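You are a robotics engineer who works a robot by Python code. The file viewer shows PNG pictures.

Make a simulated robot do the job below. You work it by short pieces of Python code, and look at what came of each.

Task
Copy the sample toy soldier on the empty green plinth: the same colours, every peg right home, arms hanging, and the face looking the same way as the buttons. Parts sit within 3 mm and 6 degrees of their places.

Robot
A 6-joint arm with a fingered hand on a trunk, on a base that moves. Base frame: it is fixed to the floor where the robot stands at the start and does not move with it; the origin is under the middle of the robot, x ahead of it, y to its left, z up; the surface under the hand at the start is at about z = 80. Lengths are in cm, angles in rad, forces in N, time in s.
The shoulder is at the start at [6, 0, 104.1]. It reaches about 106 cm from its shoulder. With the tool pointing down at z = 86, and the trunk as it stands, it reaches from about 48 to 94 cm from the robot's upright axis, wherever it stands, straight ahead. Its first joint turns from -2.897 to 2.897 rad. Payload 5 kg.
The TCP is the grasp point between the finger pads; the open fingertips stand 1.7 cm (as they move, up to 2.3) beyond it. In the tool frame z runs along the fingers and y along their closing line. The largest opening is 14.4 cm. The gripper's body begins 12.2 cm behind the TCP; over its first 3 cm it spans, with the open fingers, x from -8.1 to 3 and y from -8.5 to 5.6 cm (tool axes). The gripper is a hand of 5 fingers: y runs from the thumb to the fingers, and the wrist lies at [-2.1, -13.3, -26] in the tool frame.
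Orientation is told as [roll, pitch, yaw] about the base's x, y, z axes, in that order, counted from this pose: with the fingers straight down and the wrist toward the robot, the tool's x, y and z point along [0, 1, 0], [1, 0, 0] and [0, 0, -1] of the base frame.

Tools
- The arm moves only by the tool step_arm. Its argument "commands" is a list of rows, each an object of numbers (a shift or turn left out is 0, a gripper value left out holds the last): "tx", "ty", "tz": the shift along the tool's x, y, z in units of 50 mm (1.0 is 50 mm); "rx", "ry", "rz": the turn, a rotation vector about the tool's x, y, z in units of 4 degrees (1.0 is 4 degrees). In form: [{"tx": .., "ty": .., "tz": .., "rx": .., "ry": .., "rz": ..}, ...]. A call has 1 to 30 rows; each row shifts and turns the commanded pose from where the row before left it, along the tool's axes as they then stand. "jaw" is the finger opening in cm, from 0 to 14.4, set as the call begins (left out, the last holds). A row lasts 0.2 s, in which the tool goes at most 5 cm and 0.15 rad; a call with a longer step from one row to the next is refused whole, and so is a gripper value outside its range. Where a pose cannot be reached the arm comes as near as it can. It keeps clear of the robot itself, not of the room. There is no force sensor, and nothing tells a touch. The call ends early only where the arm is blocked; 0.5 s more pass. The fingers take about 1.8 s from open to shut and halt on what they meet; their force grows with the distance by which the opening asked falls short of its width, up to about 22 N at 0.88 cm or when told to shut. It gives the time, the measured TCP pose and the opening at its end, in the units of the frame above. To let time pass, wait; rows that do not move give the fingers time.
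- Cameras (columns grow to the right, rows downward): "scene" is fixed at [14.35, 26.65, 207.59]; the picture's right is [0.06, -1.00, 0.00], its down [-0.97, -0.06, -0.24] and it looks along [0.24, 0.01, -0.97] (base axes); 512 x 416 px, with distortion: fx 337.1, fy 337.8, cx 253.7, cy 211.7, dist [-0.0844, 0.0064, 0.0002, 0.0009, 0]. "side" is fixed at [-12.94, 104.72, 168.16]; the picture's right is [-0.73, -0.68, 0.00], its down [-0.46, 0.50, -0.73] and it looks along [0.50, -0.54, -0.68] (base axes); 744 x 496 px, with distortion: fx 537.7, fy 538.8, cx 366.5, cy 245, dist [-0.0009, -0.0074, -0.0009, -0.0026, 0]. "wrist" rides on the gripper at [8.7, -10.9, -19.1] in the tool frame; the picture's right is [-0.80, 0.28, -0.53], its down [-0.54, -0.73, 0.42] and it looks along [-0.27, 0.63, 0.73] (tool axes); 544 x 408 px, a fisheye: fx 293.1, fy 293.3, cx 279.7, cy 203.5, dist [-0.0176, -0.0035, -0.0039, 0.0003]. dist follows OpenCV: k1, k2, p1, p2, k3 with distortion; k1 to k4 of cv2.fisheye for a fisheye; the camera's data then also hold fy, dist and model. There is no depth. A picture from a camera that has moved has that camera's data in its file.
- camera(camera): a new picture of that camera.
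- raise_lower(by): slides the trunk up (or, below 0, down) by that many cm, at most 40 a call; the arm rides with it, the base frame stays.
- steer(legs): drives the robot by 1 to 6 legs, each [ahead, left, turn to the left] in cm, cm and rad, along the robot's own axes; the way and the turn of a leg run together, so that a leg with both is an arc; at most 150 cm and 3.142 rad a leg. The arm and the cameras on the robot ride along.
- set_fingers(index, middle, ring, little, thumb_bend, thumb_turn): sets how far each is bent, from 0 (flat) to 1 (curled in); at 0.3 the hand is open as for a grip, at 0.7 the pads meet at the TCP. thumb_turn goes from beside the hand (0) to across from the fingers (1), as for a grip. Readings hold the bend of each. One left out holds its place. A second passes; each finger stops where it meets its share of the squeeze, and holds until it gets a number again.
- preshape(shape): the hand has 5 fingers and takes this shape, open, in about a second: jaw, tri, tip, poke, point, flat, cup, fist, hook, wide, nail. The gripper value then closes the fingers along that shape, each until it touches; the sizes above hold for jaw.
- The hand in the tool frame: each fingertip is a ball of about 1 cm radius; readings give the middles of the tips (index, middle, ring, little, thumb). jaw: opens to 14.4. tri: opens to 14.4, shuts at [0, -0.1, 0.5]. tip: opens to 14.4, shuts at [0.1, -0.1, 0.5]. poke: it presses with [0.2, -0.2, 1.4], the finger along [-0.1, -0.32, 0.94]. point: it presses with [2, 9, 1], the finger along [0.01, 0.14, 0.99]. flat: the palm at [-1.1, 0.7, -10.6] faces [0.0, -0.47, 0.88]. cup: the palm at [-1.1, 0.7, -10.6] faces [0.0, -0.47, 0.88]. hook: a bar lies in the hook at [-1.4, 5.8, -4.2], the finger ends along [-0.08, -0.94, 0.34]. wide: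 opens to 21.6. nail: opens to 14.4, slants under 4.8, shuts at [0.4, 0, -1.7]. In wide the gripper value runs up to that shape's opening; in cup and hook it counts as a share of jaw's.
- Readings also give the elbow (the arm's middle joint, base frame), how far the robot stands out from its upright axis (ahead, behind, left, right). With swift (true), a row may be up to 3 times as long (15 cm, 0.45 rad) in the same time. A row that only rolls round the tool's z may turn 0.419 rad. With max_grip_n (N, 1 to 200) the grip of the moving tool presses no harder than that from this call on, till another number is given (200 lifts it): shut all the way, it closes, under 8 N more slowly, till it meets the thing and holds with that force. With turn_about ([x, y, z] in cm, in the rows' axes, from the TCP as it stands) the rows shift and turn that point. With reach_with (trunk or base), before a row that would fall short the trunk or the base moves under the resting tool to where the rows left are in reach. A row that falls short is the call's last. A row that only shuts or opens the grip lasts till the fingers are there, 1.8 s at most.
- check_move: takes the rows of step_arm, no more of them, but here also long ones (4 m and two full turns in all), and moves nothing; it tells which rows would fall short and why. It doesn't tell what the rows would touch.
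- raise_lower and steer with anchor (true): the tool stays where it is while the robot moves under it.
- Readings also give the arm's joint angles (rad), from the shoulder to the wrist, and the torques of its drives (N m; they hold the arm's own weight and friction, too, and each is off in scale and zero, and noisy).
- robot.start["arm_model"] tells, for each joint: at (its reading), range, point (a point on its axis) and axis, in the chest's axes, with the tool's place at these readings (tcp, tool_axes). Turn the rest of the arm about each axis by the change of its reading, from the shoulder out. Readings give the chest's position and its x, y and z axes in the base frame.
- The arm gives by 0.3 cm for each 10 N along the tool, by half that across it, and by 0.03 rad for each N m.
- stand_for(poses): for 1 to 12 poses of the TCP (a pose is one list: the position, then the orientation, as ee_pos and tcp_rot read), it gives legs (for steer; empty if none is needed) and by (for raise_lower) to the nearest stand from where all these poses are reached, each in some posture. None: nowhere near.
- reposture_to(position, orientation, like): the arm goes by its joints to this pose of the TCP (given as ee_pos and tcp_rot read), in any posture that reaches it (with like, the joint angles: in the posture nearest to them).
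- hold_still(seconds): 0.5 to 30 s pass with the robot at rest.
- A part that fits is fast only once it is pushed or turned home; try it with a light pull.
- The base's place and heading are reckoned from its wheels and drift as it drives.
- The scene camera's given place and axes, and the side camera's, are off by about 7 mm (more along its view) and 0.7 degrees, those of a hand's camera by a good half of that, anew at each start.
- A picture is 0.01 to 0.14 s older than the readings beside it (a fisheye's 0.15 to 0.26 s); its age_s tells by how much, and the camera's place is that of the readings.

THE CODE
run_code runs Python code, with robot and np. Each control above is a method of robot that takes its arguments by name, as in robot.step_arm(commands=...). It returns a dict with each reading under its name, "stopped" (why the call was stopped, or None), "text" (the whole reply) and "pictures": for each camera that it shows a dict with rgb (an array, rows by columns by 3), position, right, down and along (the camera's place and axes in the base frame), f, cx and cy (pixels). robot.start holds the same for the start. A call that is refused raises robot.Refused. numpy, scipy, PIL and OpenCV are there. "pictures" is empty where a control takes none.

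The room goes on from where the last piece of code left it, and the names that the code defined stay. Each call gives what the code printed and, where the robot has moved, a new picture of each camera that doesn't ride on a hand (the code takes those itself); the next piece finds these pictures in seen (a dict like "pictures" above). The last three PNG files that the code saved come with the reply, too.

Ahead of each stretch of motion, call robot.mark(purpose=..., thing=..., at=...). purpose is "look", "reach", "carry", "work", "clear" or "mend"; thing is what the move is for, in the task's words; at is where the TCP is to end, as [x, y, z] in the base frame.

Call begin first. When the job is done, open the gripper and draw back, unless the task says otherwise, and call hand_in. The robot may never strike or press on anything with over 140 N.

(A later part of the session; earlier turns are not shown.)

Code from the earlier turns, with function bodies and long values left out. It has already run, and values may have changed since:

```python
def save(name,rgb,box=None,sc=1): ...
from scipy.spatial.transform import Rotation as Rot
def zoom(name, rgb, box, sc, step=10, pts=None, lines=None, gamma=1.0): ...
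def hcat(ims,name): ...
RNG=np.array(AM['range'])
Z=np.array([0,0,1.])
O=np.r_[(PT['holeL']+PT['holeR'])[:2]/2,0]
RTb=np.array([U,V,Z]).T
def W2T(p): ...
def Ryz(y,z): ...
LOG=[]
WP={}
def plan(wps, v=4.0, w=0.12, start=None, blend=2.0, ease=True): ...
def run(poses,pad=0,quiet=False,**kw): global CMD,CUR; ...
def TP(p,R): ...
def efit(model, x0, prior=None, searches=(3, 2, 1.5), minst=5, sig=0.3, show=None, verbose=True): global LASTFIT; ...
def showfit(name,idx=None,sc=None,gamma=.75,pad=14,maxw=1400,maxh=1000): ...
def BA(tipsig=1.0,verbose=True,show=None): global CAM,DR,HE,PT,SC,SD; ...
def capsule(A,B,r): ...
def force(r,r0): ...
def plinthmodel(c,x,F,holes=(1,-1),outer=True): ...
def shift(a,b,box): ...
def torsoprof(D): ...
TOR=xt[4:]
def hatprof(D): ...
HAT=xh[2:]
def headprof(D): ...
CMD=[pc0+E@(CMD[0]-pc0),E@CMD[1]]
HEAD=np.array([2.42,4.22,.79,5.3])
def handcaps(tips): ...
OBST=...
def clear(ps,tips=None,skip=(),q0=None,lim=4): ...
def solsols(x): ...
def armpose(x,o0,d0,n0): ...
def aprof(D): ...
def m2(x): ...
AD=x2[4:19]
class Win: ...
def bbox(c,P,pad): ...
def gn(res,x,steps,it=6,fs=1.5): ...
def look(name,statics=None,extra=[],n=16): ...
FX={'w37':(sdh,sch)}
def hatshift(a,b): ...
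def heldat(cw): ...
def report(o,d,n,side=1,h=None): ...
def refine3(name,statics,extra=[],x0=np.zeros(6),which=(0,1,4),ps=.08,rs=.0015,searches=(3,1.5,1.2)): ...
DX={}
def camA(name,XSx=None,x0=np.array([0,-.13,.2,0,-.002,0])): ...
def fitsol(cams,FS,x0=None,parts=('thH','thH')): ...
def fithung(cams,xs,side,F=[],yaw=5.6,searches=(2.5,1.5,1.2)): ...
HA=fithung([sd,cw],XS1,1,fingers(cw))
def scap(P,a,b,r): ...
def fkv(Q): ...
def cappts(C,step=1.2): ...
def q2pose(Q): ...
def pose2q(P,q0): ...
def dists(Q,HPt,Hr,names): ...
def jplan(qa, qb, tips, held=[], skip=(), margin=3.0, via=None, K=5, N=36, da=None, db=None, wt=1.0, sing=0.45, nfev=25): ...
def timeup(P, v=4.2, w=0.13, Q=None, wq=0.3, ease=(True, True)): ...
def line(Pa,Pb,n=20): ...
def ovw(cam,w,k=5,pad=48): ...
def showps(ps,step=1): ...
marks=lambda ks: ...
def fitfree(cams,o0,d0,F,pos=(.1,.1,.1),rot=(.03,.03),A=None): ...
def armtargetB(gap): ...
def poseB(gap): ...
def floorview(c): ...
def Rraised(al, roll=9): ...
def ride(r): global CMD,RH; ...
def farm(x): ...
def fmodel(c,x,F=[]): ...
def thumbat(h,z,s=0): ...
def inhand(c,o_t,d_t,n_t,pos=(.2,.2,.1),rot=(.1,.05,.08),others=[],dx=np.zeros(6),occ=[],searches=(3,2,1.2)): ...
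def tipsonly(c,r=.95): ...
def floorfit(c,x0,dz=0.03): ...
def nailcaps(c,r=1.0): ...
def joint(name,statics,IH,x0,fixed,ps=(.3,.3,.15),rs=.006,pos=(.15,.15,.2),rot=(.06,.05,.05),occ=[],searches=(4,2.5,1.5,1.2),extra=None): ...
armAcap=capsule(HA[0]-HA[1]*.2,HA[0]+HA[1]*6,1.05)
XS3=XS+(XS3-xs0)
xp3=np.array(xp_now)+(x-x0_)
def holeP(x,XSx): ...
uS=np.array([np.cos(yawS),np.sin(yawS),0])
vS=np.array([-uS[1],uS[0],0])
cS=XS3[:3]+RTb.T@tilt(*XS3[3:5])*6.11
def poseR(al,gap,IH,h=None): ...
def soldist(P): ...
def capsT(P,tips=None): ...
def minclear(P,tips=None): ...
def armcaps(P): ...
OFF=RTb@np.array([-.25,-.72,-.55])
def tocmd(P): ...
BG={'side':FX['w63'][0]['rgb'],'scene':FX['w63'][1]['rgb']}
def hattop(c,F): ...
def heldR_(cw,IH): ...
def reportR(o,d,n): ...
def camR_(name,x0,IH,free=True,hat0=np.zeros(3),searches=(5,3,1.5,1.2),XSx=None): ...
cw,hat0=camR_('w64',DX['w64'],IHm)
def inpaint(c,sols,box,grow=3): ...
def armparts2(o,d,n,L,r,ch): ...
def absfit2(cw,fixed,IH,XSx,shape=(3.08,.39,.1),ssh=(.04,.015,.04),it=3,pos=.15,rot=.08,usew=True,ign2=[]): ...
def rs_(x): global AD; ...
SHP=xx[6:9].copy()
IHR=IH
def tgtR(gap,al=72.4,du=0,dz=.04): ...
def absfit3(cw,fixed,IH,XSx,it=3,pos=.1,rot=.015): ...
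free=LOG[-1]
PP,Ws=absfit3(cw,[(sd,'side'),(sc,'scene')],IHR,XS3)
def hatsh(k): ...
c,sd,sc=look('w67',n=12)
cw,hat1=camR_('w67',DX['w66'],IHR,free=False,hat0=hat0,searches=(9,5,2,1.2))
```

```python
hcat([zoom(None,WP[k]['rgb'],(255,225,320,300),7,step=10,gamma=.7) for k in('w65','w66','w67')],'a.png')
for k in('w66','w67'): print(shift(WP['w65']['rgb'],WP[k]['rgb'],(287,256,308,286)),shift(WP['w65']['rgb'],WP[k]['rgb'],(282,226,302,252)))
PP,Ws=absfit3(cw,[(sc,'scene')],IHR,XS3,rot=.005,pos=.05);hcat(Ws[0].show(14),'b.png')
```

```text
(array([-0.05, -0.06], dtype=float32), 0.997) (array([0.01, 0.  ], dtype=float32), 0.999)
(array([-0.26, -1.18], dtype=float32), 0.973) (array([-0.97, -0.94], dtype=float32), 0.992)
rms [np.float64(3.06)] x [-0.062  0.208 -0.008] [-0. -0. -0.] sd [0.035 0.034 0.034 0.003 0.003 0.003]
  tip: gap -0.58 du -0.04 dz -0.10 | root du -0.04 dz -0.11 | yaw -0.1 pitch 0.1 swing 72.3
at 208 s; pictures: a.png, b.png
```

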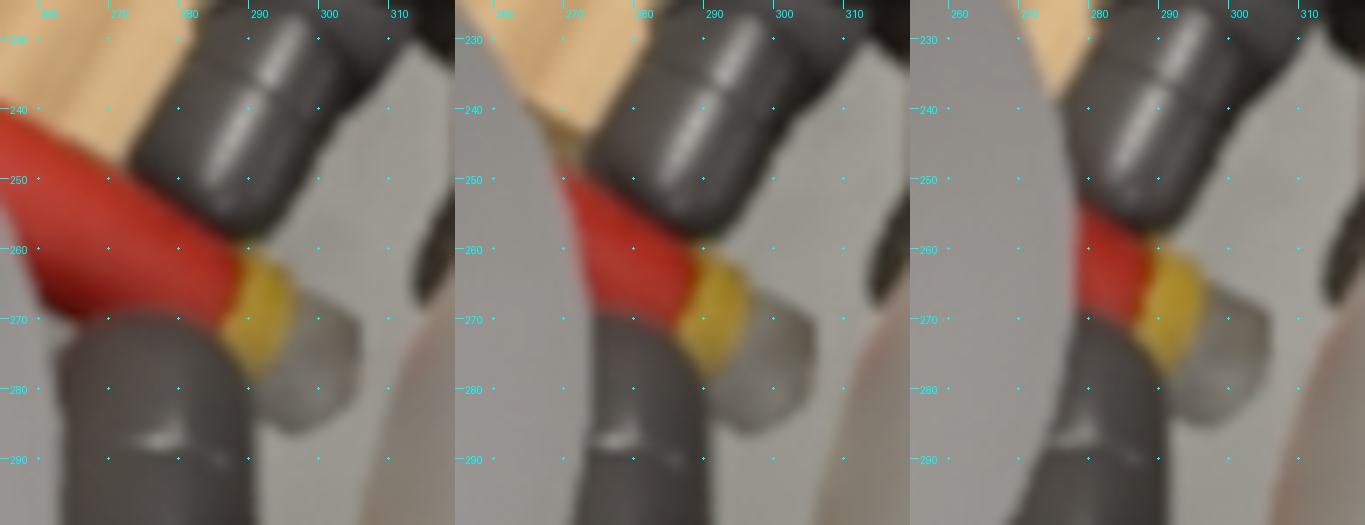

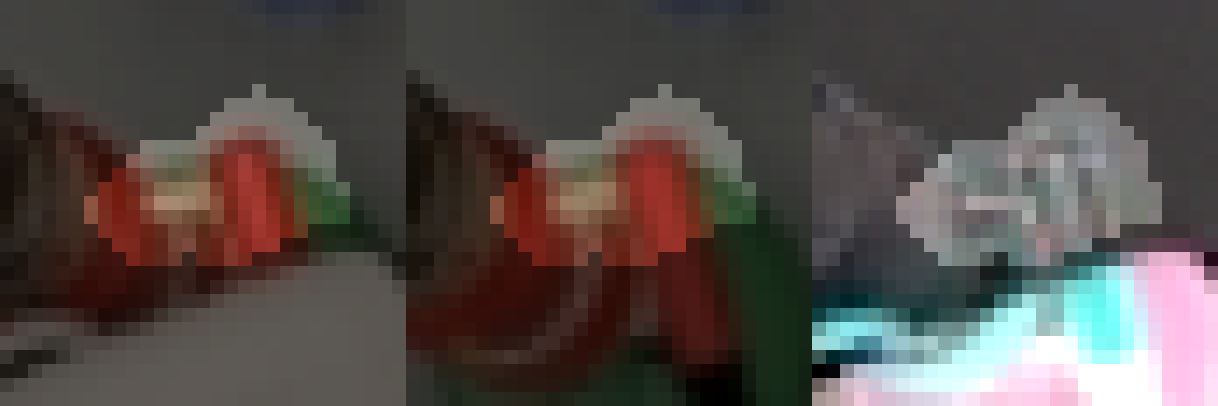

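```python
C0=CMD[0].copy()
r=run([(C0+RTb@(vS*g)+Z*z,CMD[1]) for g,z in((.2,.08),(.43,.1),(.66,.1),(.9,.1))]);force(LOG[-1],free)
c,sd,sc=look('w68',n=12);cw,hat1=camR_('w68',DX['w66'],IHR,free=False,hat0=hat0,searches=(12,6,2,1.2));reportR(*heldR_(cw,IHR))
def hatsh(k):
    print('hat shift side',shift(FX['w65'][0]['rgb'],FX[k][0]['rgb'],(272,304,300,338))[0],'scene',shift(FX['w65'][1]['rgb'],FX[k][1]['rgb'],(108,206,128,224))[0])
hatsh('w68');PP,Ws=absfit3(cw,[(sc,'scene')],IHR,XS3,rot=.005,pos=.05)
hcat([zoom(None,sd['rgb'],(270,280,345,370),8,step=10,gamma=.8),zoom(None,sc['rgb'],(110,200,165,250),14,step=10,gamma=.8)],'b.png');showfit('a.png',pad=6)
```

```text
t 209.0 stop None pos [32.23, 66.97, 92.72] T [-3.22 -4.17 92.72] rot [0.328, 0.079, -1.242] open 0.81
  q [-0.106, 0.038, 0.0, 1.965, -0.951, 0.979, 1.614] tau [0.54, -19.71, 0.03, -15.62, -1.56, -1.08, 0.07] chest [-31.19, 69.24, 96.06]
  bend [0.74, 1.0, 1.0, 1.0, 0.51, 1.0] tips [[0.52, 1.35, -1.5], [-1.23, -0.31, -8.23], [-3.59, -0.66, -9.29], [-5.27, -0.79, -9.96], [0.36, -1.76, -1.77]]
  rows 4 meas-cmd T [-0.36  0.32 -0.49] rot [-0.0036 -0.0024  0.0059]
  dtau [ 0.17  0.21 -0.44 -0.03  0.14 -0.08] push T [-0.9  0.   0.6]
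n 227 med|r| px 0.12 x [ 0.07  -0.93  -0.008  0.003  0.004 -0.003  0.004  0.092  0.075] sd [0.023 0.027 0.014 0.002 0.002 0.001 0.046 0.045 0.001]
w68 TCP T [-3.368 -5.017 92.671] -cmd [-0.51 -0.52 -0.53] hat [0.004 0.092 0.075]
  tip: gap -1.30 du 0.07 dz -0.00 | root du 0.08 dz -0.01 | yaw -0.0 pitch 0.1 swing 72.3
hat shift side [-0.46  0.51] scene [-0.52 -0.02]
rms [np.float64(4.23)] x [-0.136  0.13   0.007] [0. 0. 0.] sd [0.031 0.03  0.035 0.003 0.003 0.003]
  tip: gap -1.45 du -0.04 dz 0.00 | root du -0.04 dz 0.00 | yaw -0.1 pitch 0.1 swing 72.3
at 209 s; pictures: scene, side, b.png, a.png
```

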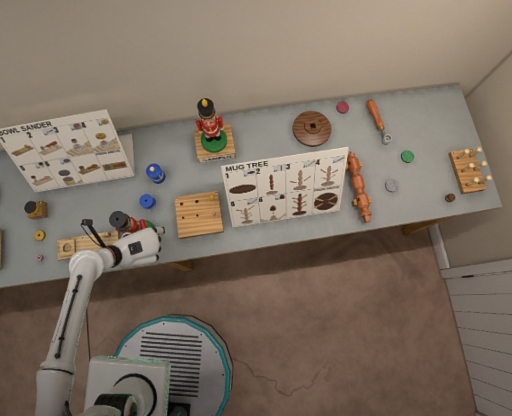

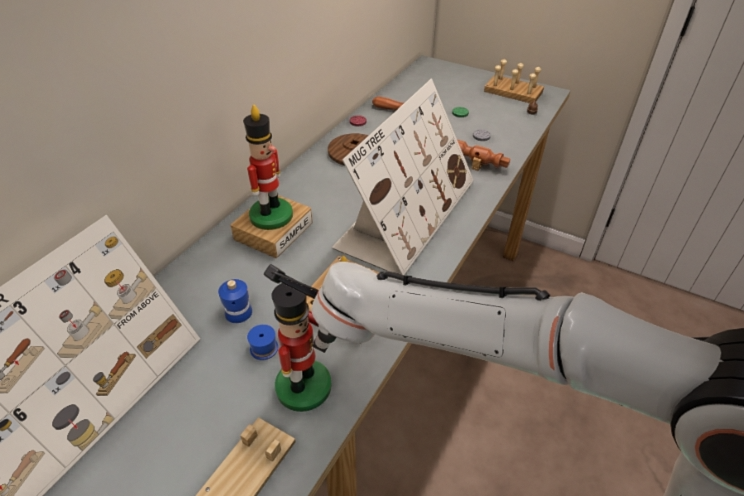

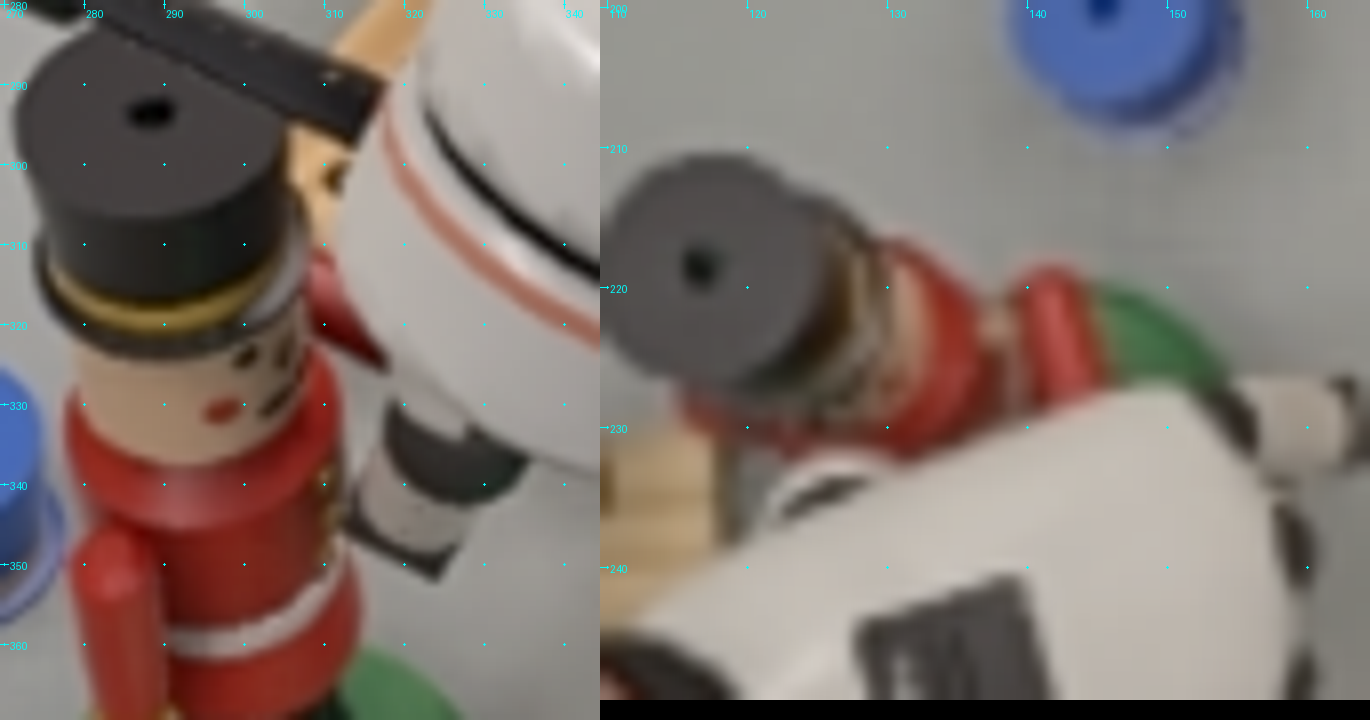

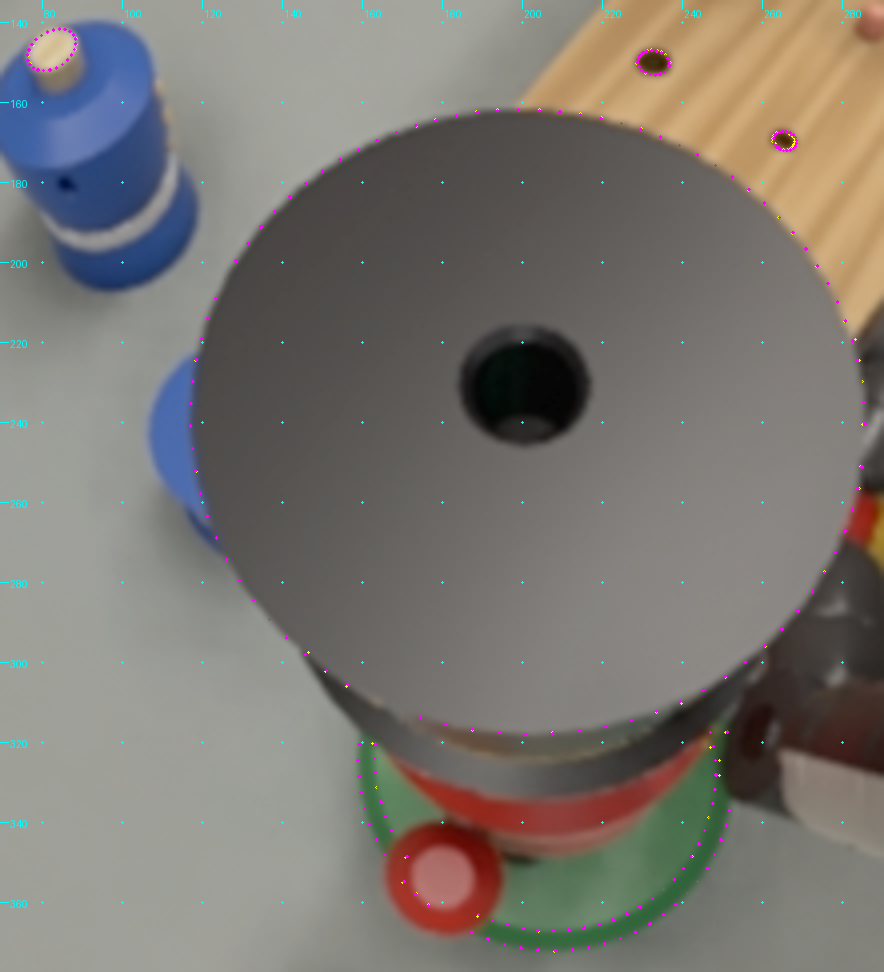

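```python
C0=CMD[0].copy()
r=run([(C0+RTb@(vS*g)+Z*z,CMD[1]) for g,z in((.24,.01),(.48,.02),(.72,.02),(.95,.02))]);force(LOG[-1],free)
c,sd,sc=look('w69',n=12);cw,hat1=camR_('w69',DX['w68'],IHR,free=False,hat0=hat0+[0,.1,0],searches=(12,6,2,1.2));reportR(*heldR_(cw,IHR))
hatsh('w69')
o,d,n=heldR_(cw,IHR);occ=nailcaps(cw,1.3)+armcaps((cw['tp'],cw['tR']))[0]+[armAcap,capsule(o-d*.3,o+d*6,1.1)]
xs_,sh=fitsol([sd,sc],occ,XS3);PP,Ws=absfit3(cw,[(sc,'scene')],IHR,xs_,rot=.005,pos=.08);print('axis distance',((sh-W2T(PP[0]))@vS).round(2),((sh-W2T(o))@vS).round(2))
hcat([zoom(None,sd['rgb'],(270,280,345,370),8,step=10,gamma=.8),zoom(None,sc['rgb'],(110,200,165,250),14,step=10,gamma=.8)],'b.png');zoom('a.png',c['rgb'],(110,120,340,380),4,step=20,gamma=.7)
```

```text
t 210.1 stop None pos [31.8, 67.8, 92.55] T [-3.45 -3.27 92.55] rot [0.328, 0.077, -1.242] open 0.81
  q [-0.127, 0.031, 0.0, 1.97, -0.962, 0.993, 1.632] tau [-0.08, -19.79, 0.1, -14.78, -1.52, -1.01, 0.1] chest [-31.19, 69.24, 96.06]
  bend [0.74, 1.0, 1.0, 1.0, 0.51, 1.0] tips [[0.52, 1.35, -1.5], [-1.23, -0.31, -8.23], [-3.59, -0.66, -9.29], [-5.27, -0.79, -9.96], [0.36, -1.76, -1.77]]
  rows 4 meas-cmd T [-0.48  0.29 -0.68] rot [-0.0056 -0.0026  0.0059]
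  dtau [-0.45  0.13  0.4   0.01  0.21 -0.05] push T [-1.1  0.2  0.2]
n 161 med|r| px 0.13 x [ 0.066 -0.943  0.141  0.003  0.002 -0.003 -0.063  0.016  0.075] sd [0.033 0.032 0.04  0.002 0.003 0.001 0.071 0.075 0.001]
w69 TCP T [-3.497 -4.09  92.725] -cmd [-0.52 -0.53 -0.5 ] hat [-0.063  0.016  0.075]
  tip: gap -2.24 du 0.05 dz 0.06 | root du 0.06 dz 0.06 | yaw -0.1 pitch -0.0 swing 72.1
hat shift side [-3.43  4.9 ] scene [-4.08  0.66]
soldier [-0.324  1.096 89.884  0.069 -0.026  0.446  0.013  0.358  0.504] shoulder centre [-0.482  0.674 95.998] sd [0.045 0.066 0.047 0.01  0.008]
rms [np.float64(10.68)] x [0.023 0.207 0.022] [0. 0. 0.] sd [0.027 0.038 0.058 0.003 0.003 0.003]
  tip: gap -2.45 du 0.10 dz 0.08 | root du 0.10 dz 0.08 | yaw -0.1 pitch -0.0 swing 72.1
axis distance 3.99 4.2
at 210 s; pictures: scene, side, b.png, a.png
```

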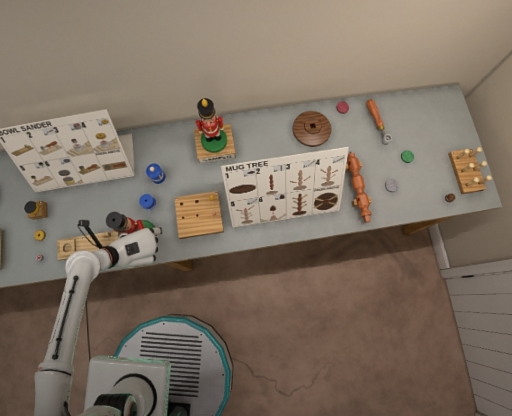

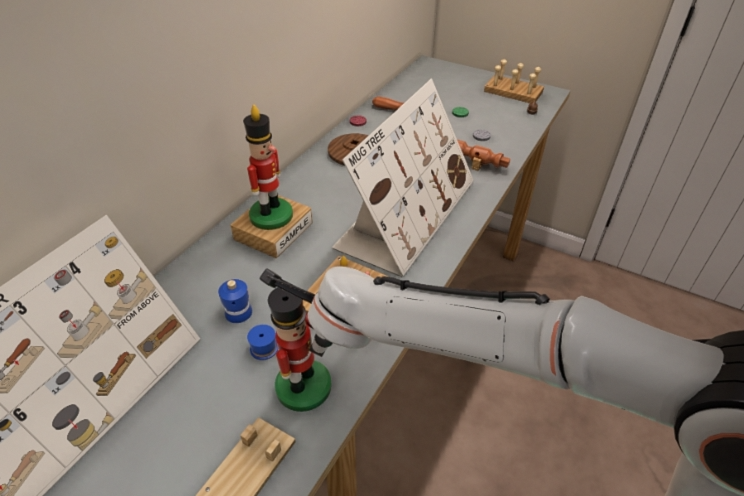

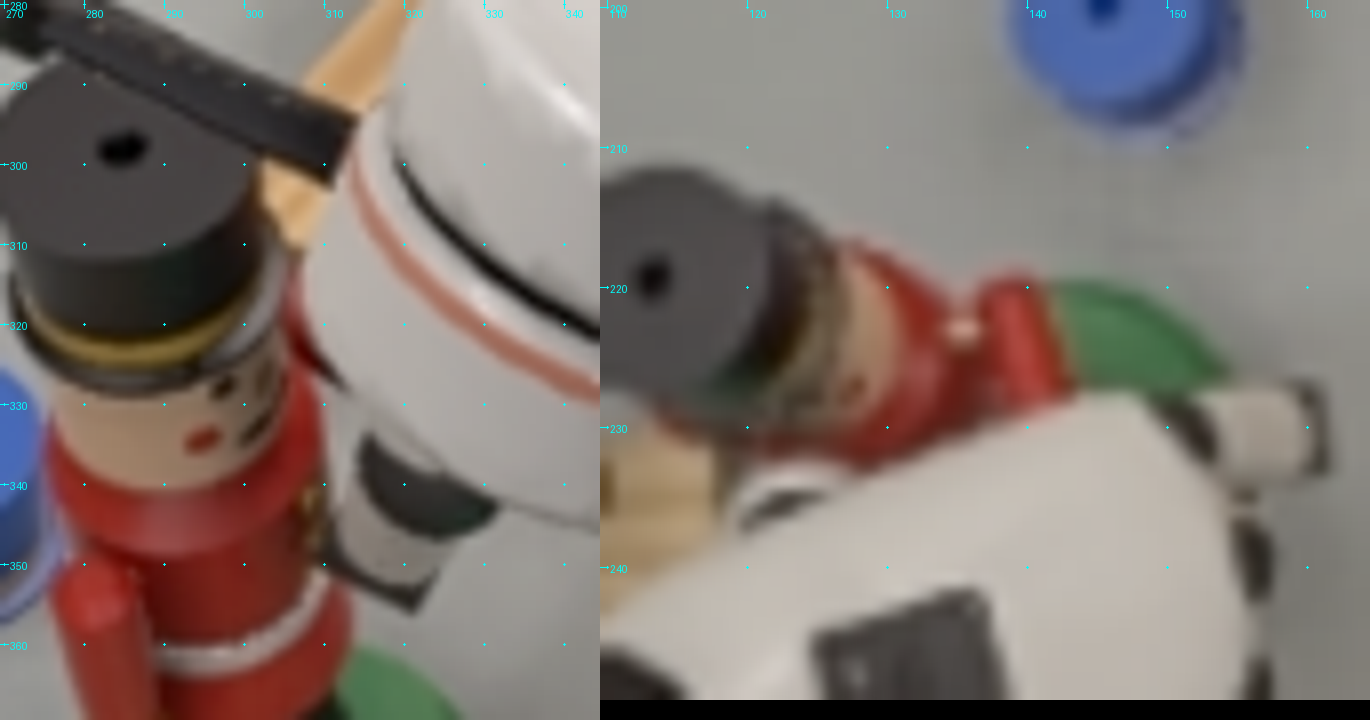

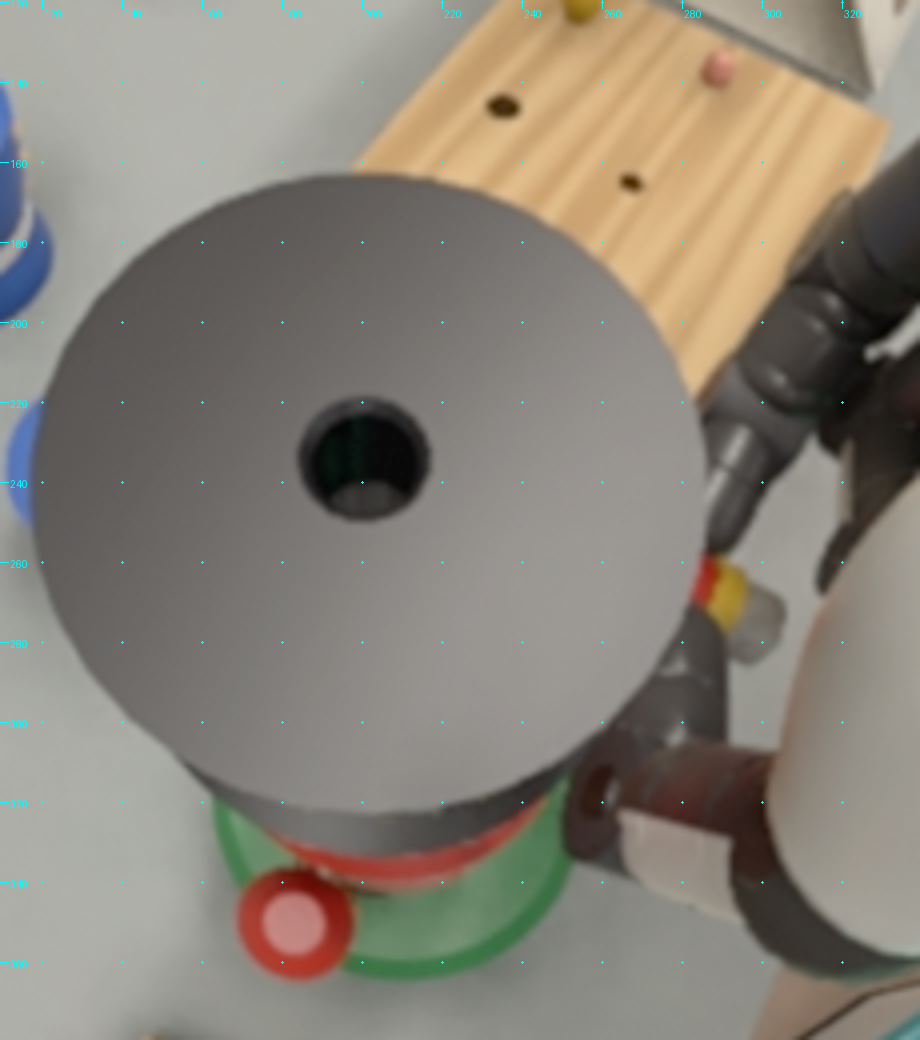

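```python
C0=CMD[0].copy()
robot.mark(purpose='mend',thing='soldier (let it stand upright)',at=[float(x) for x in (cw['tp']-RTb@vS*1.0).round(1)])
r=run([(C0-RTb@(vS*g)+Z*z,CMD[1]) for g,z in((.25,0),(.5,-.01),(.75,-.02),(1.02,-.02))]);force(LOG[-1],free)
c,sd,sc=look('w70',n=12);cw,hat1=camR_('w70',DX['w68'],IHR,free=False,hat0=hat0+[0,.0,0],searches=(12,6,2,1.2));reportR(*heldR_(cw,IHR))
hatsh('w70')
o,d,n=heldR_(cw,IHR);occ=nailcaps(cw,1.3)+armcaps((cw['tp'],cw['tR']))[0]+[armAcap,capsule(o-d*.3,o+d*6,1.1)]
xs_,sh=fitsol([sd,sc],occ,XS3);PP,Ws=absfit3(cw,[(sc,'scene')],IHR,xs_,rot=.005,pos=.08);print('axis distance',((sh-W2T(PP[0]))@vS).round(2),((sh-W2T(o))@vS).round(2))
x,s=efit(lambda x:[plinthmodel(k,x,solsols(XS3)+occ,holes=()) for k in(sd,sc)],xp3,prior=lambda x:(x[2:]-xp3[2:])/.005)
hcat([zoom(None,sd['rgb'],(265,280,340,415),6,step=10,gamma=.8),zoom(None,sc['rgb'],(105,200,165,250),14,step=10,gamma=.8)],'b.png')
```

```text
t 211.2 stop None pos [32.12, 66.92, 92.64] T [-3.33 -4.2  92.64] rot [0.328, 0.078, -1.241] open 0.81
  q [-0.106, 0.037, 0.0, 1.969, -0.951, 0.977, 1.614] tau [0.96, -20.25, 0.07, -15.02, -1.62, -1.15, 0.11] chest [-31.19, 69.25, 96.06]
  bend [0.74, 1.0, 1.0, 1.0, 0.51, 1.0] tips [[0.52, 1.35, -1.5], [-1.23, -0.31, -8.23], [-3.59, -0.66, -9.29], [-5.27, -0.79, -9.96], [0.36, -1.76, -1.77]]
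  rows 4 meas-cmd T [-0.49  0.37 -0.57] rot [-0.0046 -0.0025  0.0069]
  dtau [ 0.59 -0.33  0.16 -0.09  0.07 -0.04] push T [-0.4 -0.5  0.2]
n 231 med|r| px 0.12 x [ 0.106 -0.724 -0.026  0.004  0.006 -0.002 -0.049  0.059  0.075] sd [0.026 0.028 0.015 0.002 0.002 0.001 0.054 0.047 0.001]
w70 TCP T [-3.382 -4.833 92.686] -cmd [-0.53 -0.26 -0.52] hat [-0.049  0.059  0.075]
  tip: gap -1.49 du 0.08 dz 0.01 | root du 0.09 dz 0.01 | yaw -0.2 pitch 0.1 swing 72.3
hat shift side [0.14 0.64] scene [-0.33  0.46]
soldier [-0.211  0.345 89.495  0.005 -0.004  0.035 -0.107  0.094  0.066] shoulder centre [-0.234  0.316 95.625] sd [0.029 0.04  0.027 0.006 0.004]
rms [np.float64(3.79)] x [-0.181  0.052 -0.002] [-0. -0.  0.] sd [0.031 0.029 0.049 0.003 0.003 0.003]
  tip: gap -1.57 du -0.10 dz 0.01 | root du -0.09 dz 0.00 | yaw -0.2 pitch 0.1 swing 72.3
axis distance 4.49 4.56
n 159 med|r| px 0.08 x [-0.196  0.294 82.344  0.085] sd [0.018 0.018 0.01  0.01 ]
at 211 s; pictures: scene, side, b.png
```

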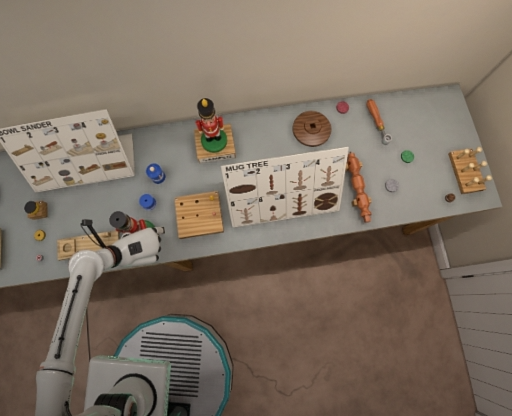

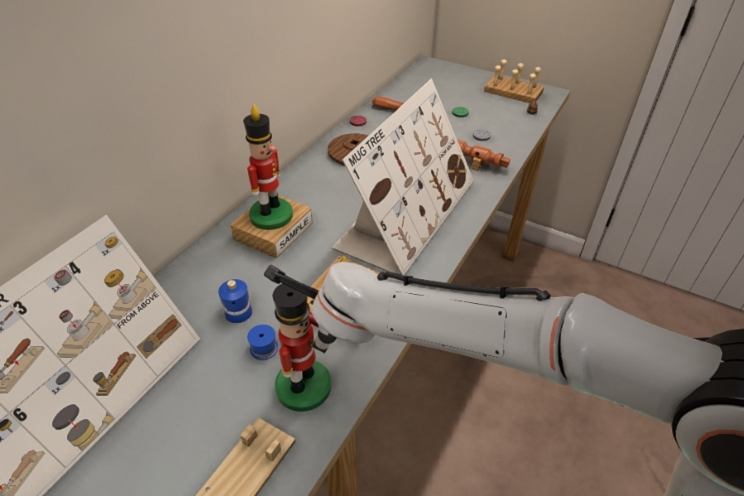

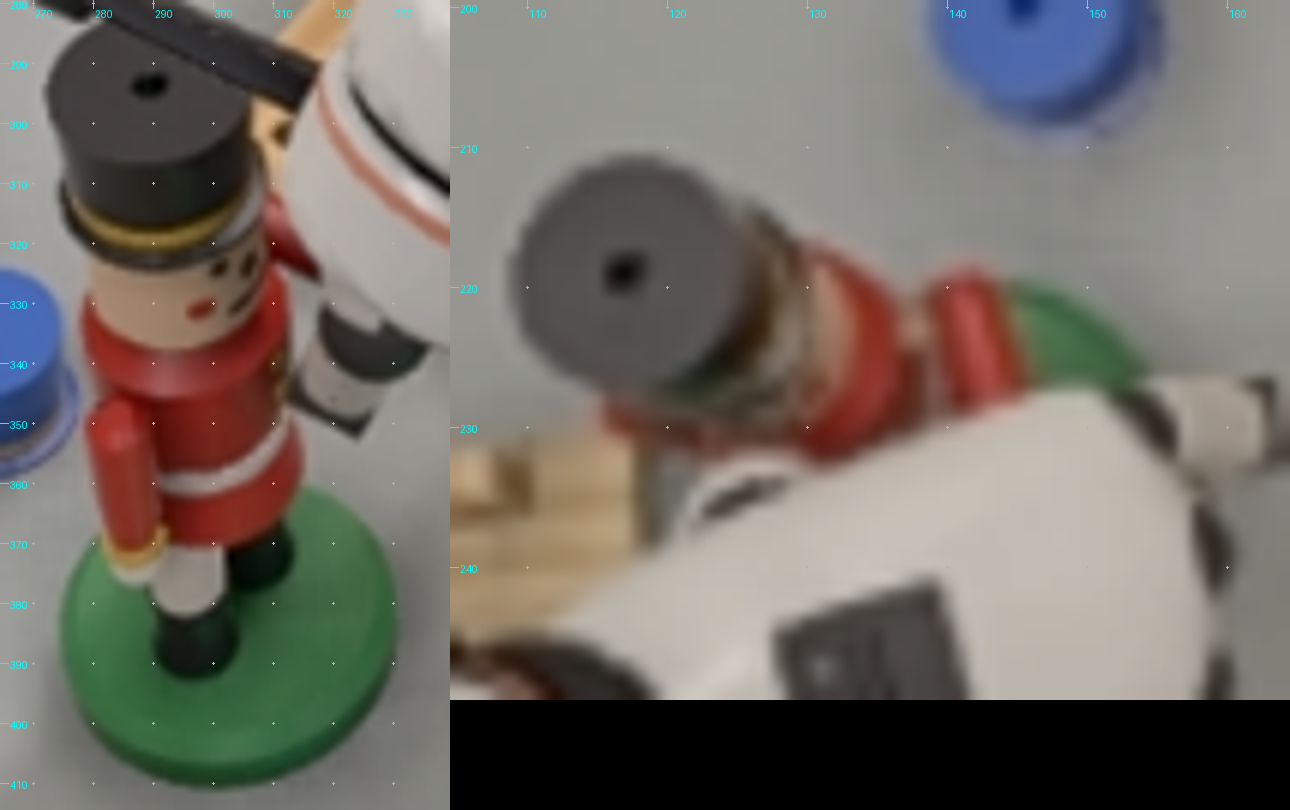

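```python
import inspect
c,sd,sc=look('w71')
save('a.png',c['rgb'],None,2)
zoom('b.png',sd['rgb'],(230,270,350,410),7,step=20,gamma=.8)
zoom('c.png',sc['rgb'],(70,170,190,290),8,step=20,gamma=.8)
print({k:v for k,v in CUR.items() if k not in('pictures','text')})
print('CMD T',W2T(CMD[0]),RTb.T@CMD[1]);print(list(OBST),list(WP)[-5:],list(CAM)[-5:]);print('uS',uS,'vS',vS,'cS',cS,'XS3',XS3,'AD',AD,'TOR',TOR,'HEAD',HEAD,'HAT',HAT)
print(aprof(AD));print(torsoprof(TOR));print(headprof(HEAD));print(hatprof(HAT));print('HA',HA)
```

```text
{'stopped': None, 'time': 211.2, 'ee_pos': [32.12, 66.92, 92.64], 'tcp_rot': [0.328, 0.078, -1.241], 'opening': 0.81, 'shape': 'nail', 'bend': [0.74, 1.0, 1.0, 1.0, 0.51, 1.0], 'fingertips': [[0.52, 1.35, -1.5], [-1.23, -0.31, -8.23], [-3.59, -0.66, -9.29], [-5.27, -0.79, -9.96], [0.36, -1.76, -1.77]], 'joint angles': [-0.106, 0.037, 0.0, 1.969, -0.951, 0.977, 1.614], 'joint torques': [0.96, -20.25, 0.07, -15.02, -1.62, -1.15, 0.11], 'elbow': [-20.19, 69.97, 131.13], "joints allow a turn about the tool's z of": [2.793, -0.698], 'trunk travel left (down, up)': [-37.2, 21.8], 'robot x, y, heading': [-31.48, 69.55, 0.014], 'stands out': [66.0, 31.9, 31.9, 31.9], 'chest position': [-31.19, 69.25, 96.06], 'chest axes': [[1.0, 0.0094, -0.0008], [-0.0094, 1.0, -0.0004], [0.0008, 0.0004, 1.0]]}
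CMD T [-2.84856065 -4.5680925  93.20525319] [[ 0.94506301  0.10224678  0.3104859 ]
 [ 0.07083888 -0.99131152  0.11083016]
 [ 0.31912028 -0.08274701 -0.9440949 ]]
['table', 'wall', 'card2', 'card1', 'sample', 'plinth', 'soldier', 'rack', 'plume', 'nose', 'jig', 'bluehat', 'bluebody', 'sander', 'ring', 'bearing', 'armA', 'trunk2'] ['w67', 'w68', 'w69', 'w70', 'w71'] ['w66', 'w67', 'w68', 'w69', 'w70']
uS [0.99254615 0.12186934 0.        ] vS [-0.12186934  0.99254615  0.        ] cS [-0.17295299  0.24352894 95.61290232] XS3 [-0.1537507   0.23865908 89.50293443 -0.00079703 -0.00314277  0.0387603  -0.03084883  0.12151556 -0.00985888] AD [-1.04682431  0.46670177 -1.02682431  0.88702975 -0.60830851  0.7854466   4.63885761  0.83771317  5.22559203  0.60742924  0.8         5.95        0.46179102  6.49589174  6.60333898] TOR [2.88682431 2.47096807 1.9445686  2.98847717 2.87457873 7.07228844 1.79078694 7.95720364 0.79812877 9.00573217 5.28681277] HEAD [2.42 4.22 0.79 5.3 ] HAT [2.79026247 0.25       2.46976026 0.56904955 1.22906533 2.66978194 4.10346583]
[(0.02, np.float64(-1.0468243105158255)), (np.float64(0.46670177217823205), np.float64(-1.0268243105158255)), (np.float64(0.8870297464425908), np.float64(-0.6083085093298103)), (np.float64(0.785446597685937), np.float64(4.637857607819967)), (np.float64(0.8377131731107194), np.float64(4.6388576078199675)), (np.float64(0.8377131731107194), np.float64(5.225592033033996)), (np.float64(0.6074292410808022), np.float64(5.226592033033996)), (np.float64(0.8), np.float64(5.95)), (np.float64(0.461791015625737), np.float64(6.495891738469135)), (0.02, np.float64(6.60333897799815))]
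[(np.float64(2.8868243103545432), 0), (np.float64(2.8868243103545432), 0.3), (np.float64(2.47096807478357), np.float64(1.9445685985995231)), (np.float64(2.47096807478357), np.float64(2.9884771664434666)), (np.float64(2.8745787315765057), np.float64(5.286812771688718)), (np.float64(2.8745787315765057), np.float64(7.072288439899367)), (np.float64(1.790786940906223), np.float64(7.95720364014941)), (np.float64(0.7981287705941599), np.float64(7.95820364014941)), (np.float64(0.7981287705941599), np.float64(9.005732170161263))]
[(np.float64(2.42), 0), (np.float64(2.42), np.float64(4.22)), (np.float64(0.79), np.float64(4.221)), (np.float64(0.79), np.float64(5.3))]
[(np.float64(2.7902624680655936), 0), (np.float64(2.7902624680655936), np.float64(0.25)), (np.float64(2.4697602550414404), np.float64(0.251)), (np.float64(2.4697602550414404), np.float64(1.2290653274102592)), (np.float64(2.6697819364731905), np.float64(4.103465833251139))]
HA (array([32.99129059, 75.57799841, 95.53775086]), array([ 0.04847833,  0.00982001, -0.99877596]))
at 211 s; pictures: a.png, b.png, c.png
```

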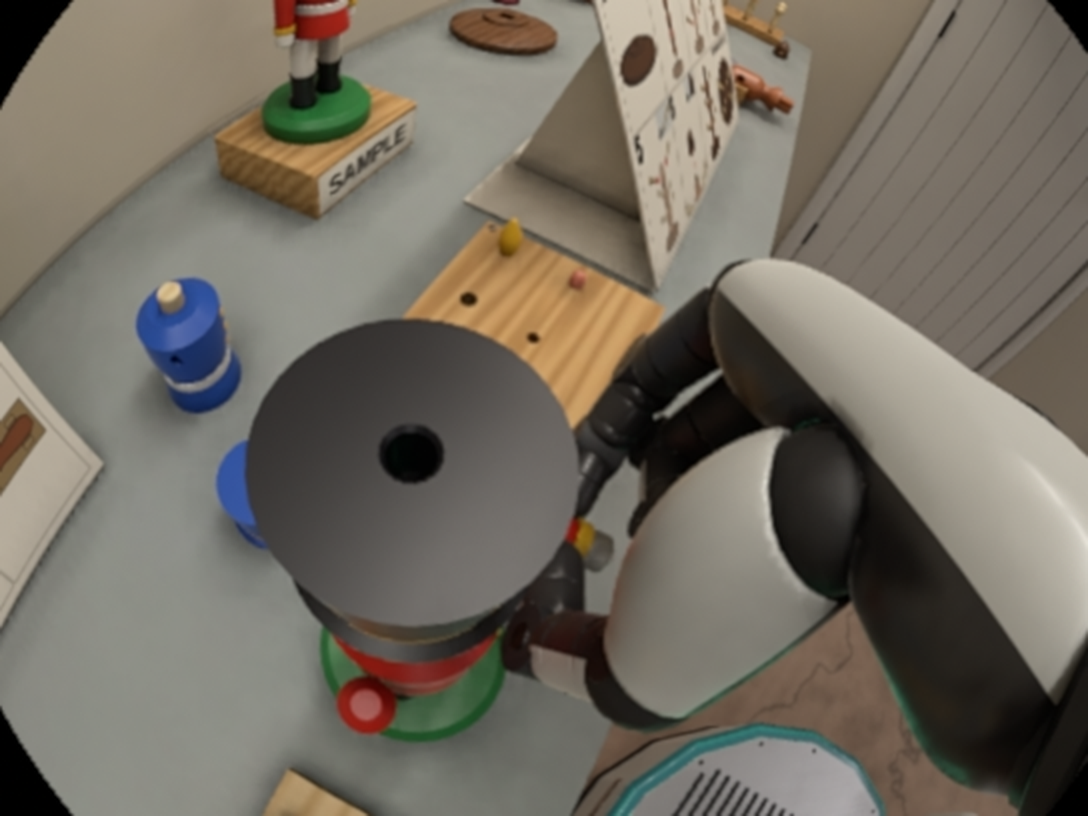

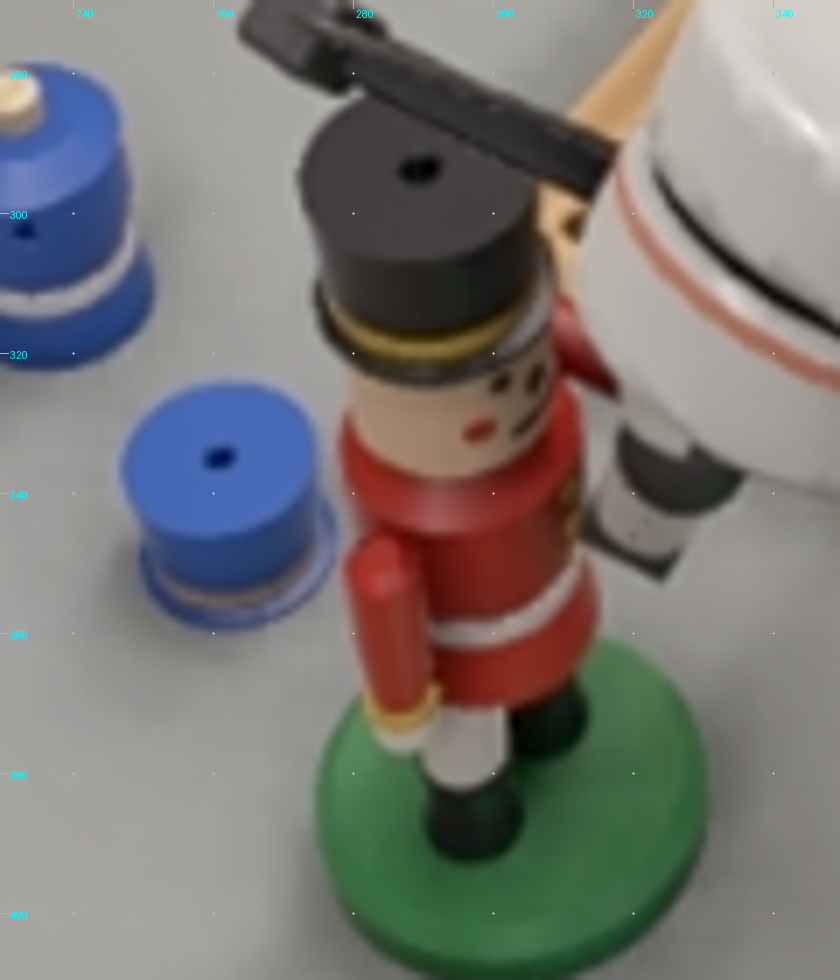

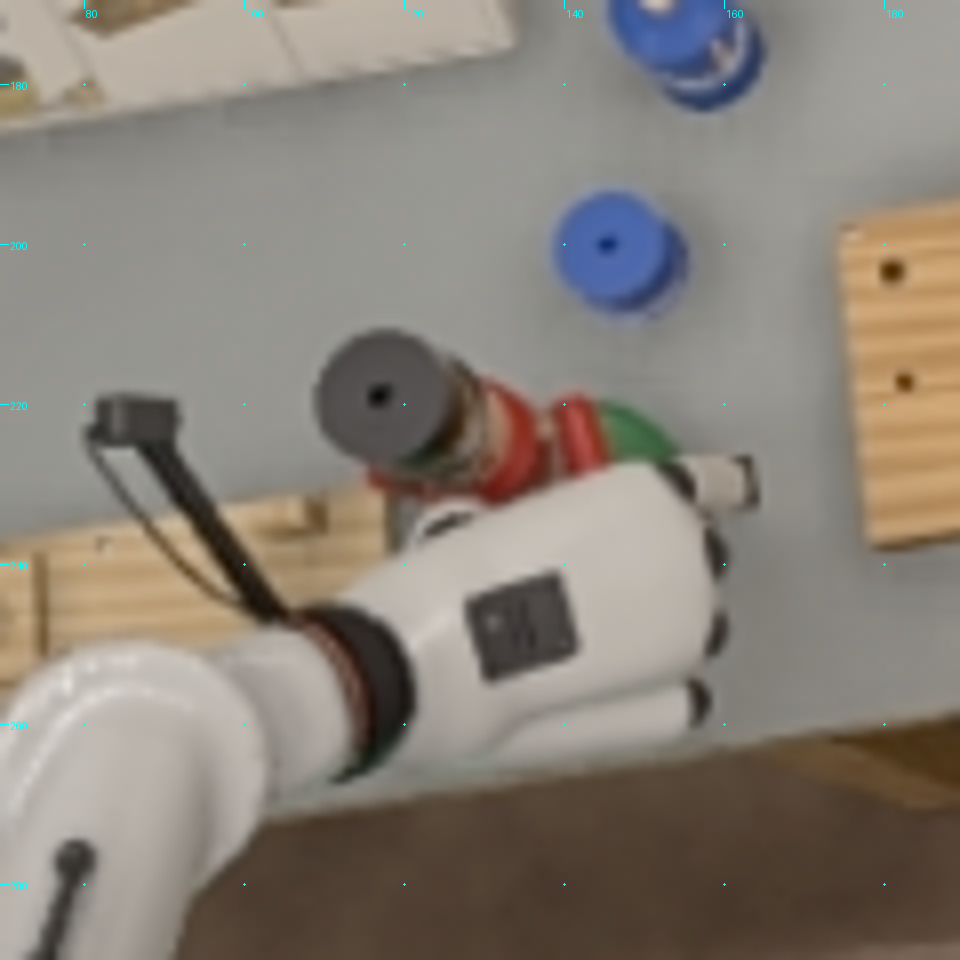

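```python
print(RNG)
seen_=set()
for l in LOG:
    if l.get('shape') in('nail','tip'):
        k=(l['shape'],round(l['opening'],1))
        if k not in seen_: seen_.add(k);print(k,l['bend'],l['fingertips'][0],l['fingertips'][4],l['fingertips'][1])
qn=np.array(CUR['joint angles'])
for al in (30,35,40,45,50,55):
    a=np.radians(al);R=Ryz(-vS,np.cos(a)*uS-np.sin(a)*Z);P=TP(cS-R[:,2]*.5,R)
    try: print(al,pose2q(P,qn).round(2))
    except Exception as e: print(al,'no',e)
```

```text
[[-2.86234  2.86234]
 [-1.46608  2.05949]
 [ 0.       0.     ]
 [ 0.03491  2.56563]
 [-2.86234  2.86234]
 [-2.86234  2.86234]
 [-3.00197  3.00197]]
('nail', 13.0) [0.32, 0.91, 0.95, 0.96, 0.34, 0.98] [0.16, 7.83, 0.55] [0.06, -7.84, 0.45] [-1.27, -0.77, -6.18]
('nail', 9.4) [0.44, 0.93, 0.95, 0.96, 0.43, 0.99] [0.03, 5.48, 0.61] [-0.09, -6.01, 0.4] [-1.3, -0.64, -6.65]
('nail', 2.7) [0.72, 0.93, 0.95, 0.96, 0.48, 1.0] [0.4, 2.4, -1.57] [0.31, -2.5, -1.83] [-1.42, -0.58, -6.76]
('nail', 2.8) [0.72, 0.93, 0.95, 0.96, 0.48, 1.0] [0.43, 2.33, -1.63] [0.31, -2.5, -1.83] [-1.42, -0.58, -6.76]
('nail', 1.8) [0.73, 0.93, 0.95, 0.96, 0.52, 1.0] [0.39, 1.74, -1.57] [0.32, -1.94, -1.83] [-1.3, -0.64, -6.74]
('nail', 0.4) [0.74, 0.93, 0.95, 0.97, 0.55, 1.0] [0.51, 1.18, -1.54] [0.23, -1.31, -1.85] [-1.16, -0.57, -6.75]
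('nail', 1.1) [0.74, 0.99, 1.0, 1.0, 0.5, 1.0] [0.37, 1.4, -1.59] [0.33, -1.9, -1.72] [-1.24, -0.48, -8.05]
('nail', 0.8) [0.74, 1.0, 1.0, 1.0, 0.51, 1.0] [0.51, 1.44, -1.54] [0.36, -1.76, -1.77] [-1.2, -0.29, -8.26]
('nail', 0.9) [0.74, 1.0, 1.0, 1.0, 0.51, 1.0] [0.53, 1.24, -1.54] [0.36, -1.76, -1.77] [-1.28, -0.43, -8.23]
30 [-0.21 -0.11  0.    2.41 -2.14  0.68  3.36]
35 [-0.21 -0.12  0.    2.36 -1.91  0.65  3.1 ]
40 [-0.22 -0.12  0.    2.31 -1.69  0.65  2.83]
45 [-0.22 -0.1   0.    2.24 -1.5   0.68  2.58]
50 [-0.23 -0.08  0.    2.18 -1.34  0.74  2.35]
55 [-0.23 -0.05  0.    2.11 -1.23  0.82  2.15]
at 211 s; pictures: none, as the robot has not moved
```

```python
cw=CAM['w70'];Pn=(cw['tp'].copy(),cw['tR'].copy());OFFp=Pn[0]-CMD[0];OFFR=Pn[1]@CMD[1].T
print('real-cmd T',(RTb.T@OFFp).round(2),(RTb.T@Rot.from_matrix(OFFR).as_rotvec()).round(4))
def r2c(P): return (P[0]-OFFp,OFFR.T@P[1])
def nailtips(op):
    o=[0.8,2.7,4.8,12.5];I=np.array([[.5,1.35,-1.5],[.4,2.4,-1.57],[.1,3.45,.5],[.16,7.3,.55]]);Tm=np.array([[.36,-1.76,-1.77],[.31,-2.5,-1.83],[0,-3.45,.4],[.06,-7.3,.45]])
    f=lambda A:[np.interp(op,o,A[:,k]) for k in range(3)]
    return np.array([f(I),[-1.27,-.77,-6.18],[-3.55,-.95,-7.9],[-5.15,-1.15,-8.85],f(Tm)])
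def armdist(P,dB=4.55):
    out=[]
    for s,d in((1,3.85),(-1,dB)):
        c0=cS+vS*s*d;z=np.clip(P[:,2],c0[2]-5.8,c0[2]+.2);out.append(np.sqrt((P[:,0]-c0[0])**2+(P[:,1]-c0[1])**2+(P[:,2]-z)**2)-.89)
    return np.array(out)
def handclear(P,tips,dB=4.55):
    H,r=cappts(handcaps(tips),.5);Q=((P[0]+H@P[1].T)-O)@RTb;d=soldist(Q)-r;a=armdist(Q,dB)-r
    return round(d.min(),2),H[d.argmin()].round(1),a.min(1).round(2)
def Rpitch(al): a=np.radians(al);return Ryz(-vS,np.cos(a)*uS-np.sin(a)*Z)
Rp=Rpitch(48);pin=cS-vS*.35-Rp[:,2]*.5
Pw=TP(W2T(Pn[0])+[-3.0,.3,2.2],Rpitch(64));Pp=TP(pin-Rp[:,2]*2.6,Rp);Pf=TP(pin,Rp)
print('now',handclear(Pn,nailtips(.8)),handclear(Pn,nailtips(2.9)))
for f in np.linspace(0,1,5): print('w',f,handclear(line(Pn,Pw,5)[int(f*4)],nailtips(2.9)))
for op in(2.9,4.8,7,9,12): print('open at Pw',op,handclear(Pw,nailtips(op)))
Pv=TP(pin-uS*5.8+Z*1.5-vS*1.5,Rpitch(54))
ps=plan([Pv,Pp,Pf],v=2,w=.08,start=Pw)
for i,P in enumerate(ps):
    op=min(12,2.9+(i+1)*1.6);print(i,W2T(P[0]).round(1),round(op,1),handclear(P,nailtips(op)))
Q=clear([r2c(p) for p in [Pw]+ps],nailtips(12),skip=('soldier','armA'))
```

```text
real-cmd T [-0.53 -0.26 -0.52] [0.0006 0.0013 0.0047]
now (np.float64(0.93), array([ 0.4, -3.1, -4.4]), array([5.31, 2.25])) (np.float64(0.52), array([ 0.3, -2.6, -1.6]), array([4.69, 2.67]))
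w 0.0 (np.float64(0.52), array([ 0.3, -2.6, -1.6]), array([4.69, 2.67]))
w 0.25 (np.float64(1.14), array([ 0.3, -2.6, -1.6]), array([5.25, 3.44]))
w 0.5 (np.float64(1.82), array([ 0.3, -2.6, -1.6]), array([5.89, 4.05]))
w 0.75 (np.float64(2.52), array([ 0.3, -2.6, -1.6]), array([6.42, 4.7 ]))
w 1.0 (np.float64(3.29), array([ 0.3, -2.6, -1.6]), array([6.94, 5.4 ]))
open at Pw 2.9 (np.float64(3.29), array([ 0.3, -2.6, -1.6]), array([6.94, 5.4 ]))
open at Pw 4.8 (np.float64(2.53), array([ 0. , -3.4,  0.4]), array([5.91, 5.16]))
open at Pw 7 (np.float64(2.51), array([ 0. , -4.6,  0.4]), array([5.33, 5.66]))
open at Pw 9 (np.float64(2.65), array([ 0. , -5.6,  0.4]), array([4.93, 6.22]))
open at Pw 12 (np.float64(3.12), array([ 0.1, -7. ,  0.4]), array([4.56, 7.2 ]))
0 [-6.3 -4.1 95.4] 4.5 (np.float64(2.46), array([ 0. , -3.3,  0.1]), array([5.7 , 4.89]))
1 [-6.1 -3.1 96.5] 6.1 (np.float64(2.18), array([ 0. , -4.1,  0.4]), array([4.53, 4.43]))
2 [-5.4 -2.2 97.3] 7.7 (np.float64(2.11), array([ 0. , -4.9,  0.4]), array([3.4 , 3.73]))
3 [-4.1 -1.3 97.7] 9.3 (np.float64(2.07), array([ 0. , -5.7,  0.4]), array([2.15, 2.63]))
4 [-2.5 -0.6 97.5] 10.9 (np.float64(2.34), array([ 0. , -6.5,  0.4]), array([1.25, 1.59]))
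5 [-1.1 -0.2 96.7] 12 (np.float64(2.22), array([-1.2,  1.3, -5.4]), array([0.98, 1.06]))
6 [-0.5 -0.1 96. ] 12 (np.float64(1.61), array([-1.2,  0.8, -5.6]), array([0.86, 0.96]))
end q [-0.23 -0.08  2.18 -1.39  0.73  2.41] max step [0.03 0.16 0.17 0.14 0.09 0.21] min|q6| 0.73 err 0.0000 
  clear: {}
at 211 s; pictures: none, as the robot has not moved
```

```python
robot.mark(purpose='clear',thing='arm',at=[float(v) for v in r2c(Pw)[0]])
r=run([tuple(CMD)]*3,jaw=2.7,max_grip_n=200)
c,sd,sc=look('w72')
save('a.png',c['rgb'],None,2)
zoom('b.png',sd['rgb'],(230,270,350,410),7,step=20,gamma=.8)
zoom('c.png',sc['rgb'],(90,190,170,270),11,step=20,gamma=.8)
print('hat shift',shift(FX['w71'][0]['rgb'],FX['w72'][0]['rgb'],(272,304,300,338))[0],shift(FX['w71'][1]['rgb'],FX['w72'][1]['rgb'],(108,206,128,224))[0])
```

```text
t 213.1 stop None pos [32.11, 66.91, 92.65] T [-3.35 -4.21 92.65] rot [0.328, 0.078, -1.241] open 2.8
  q [-0.106, 0.035, 0.0, 1.969, -0.951, 0.977, 1.614] tau [0.63, -19.67, -0.09, -15.18, -1.61, -1.05, 0.1] chest [-31.19, 69.24, 96.06]
  bend [0.71, 0.93, 0.95, 0.96, 0.48, 1.0] tips [[0.31, 2.39, -1.61], [-1.27, -0.53, -6.68], [-3.44, -0.88, -7.96], [-5.28, -1.13, -8.84], [0.35, -2.49, -1.68]]
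  rows 3 meas-cmd T [-0.5   0.36 -0.56] rot [-0.0046 -0.0025  0.0069]
hat shift [-0.24 -0.11] [ 0.09 -0.17]
at 213 s; pictures: scene, side, a.png, b.png, c.png
```

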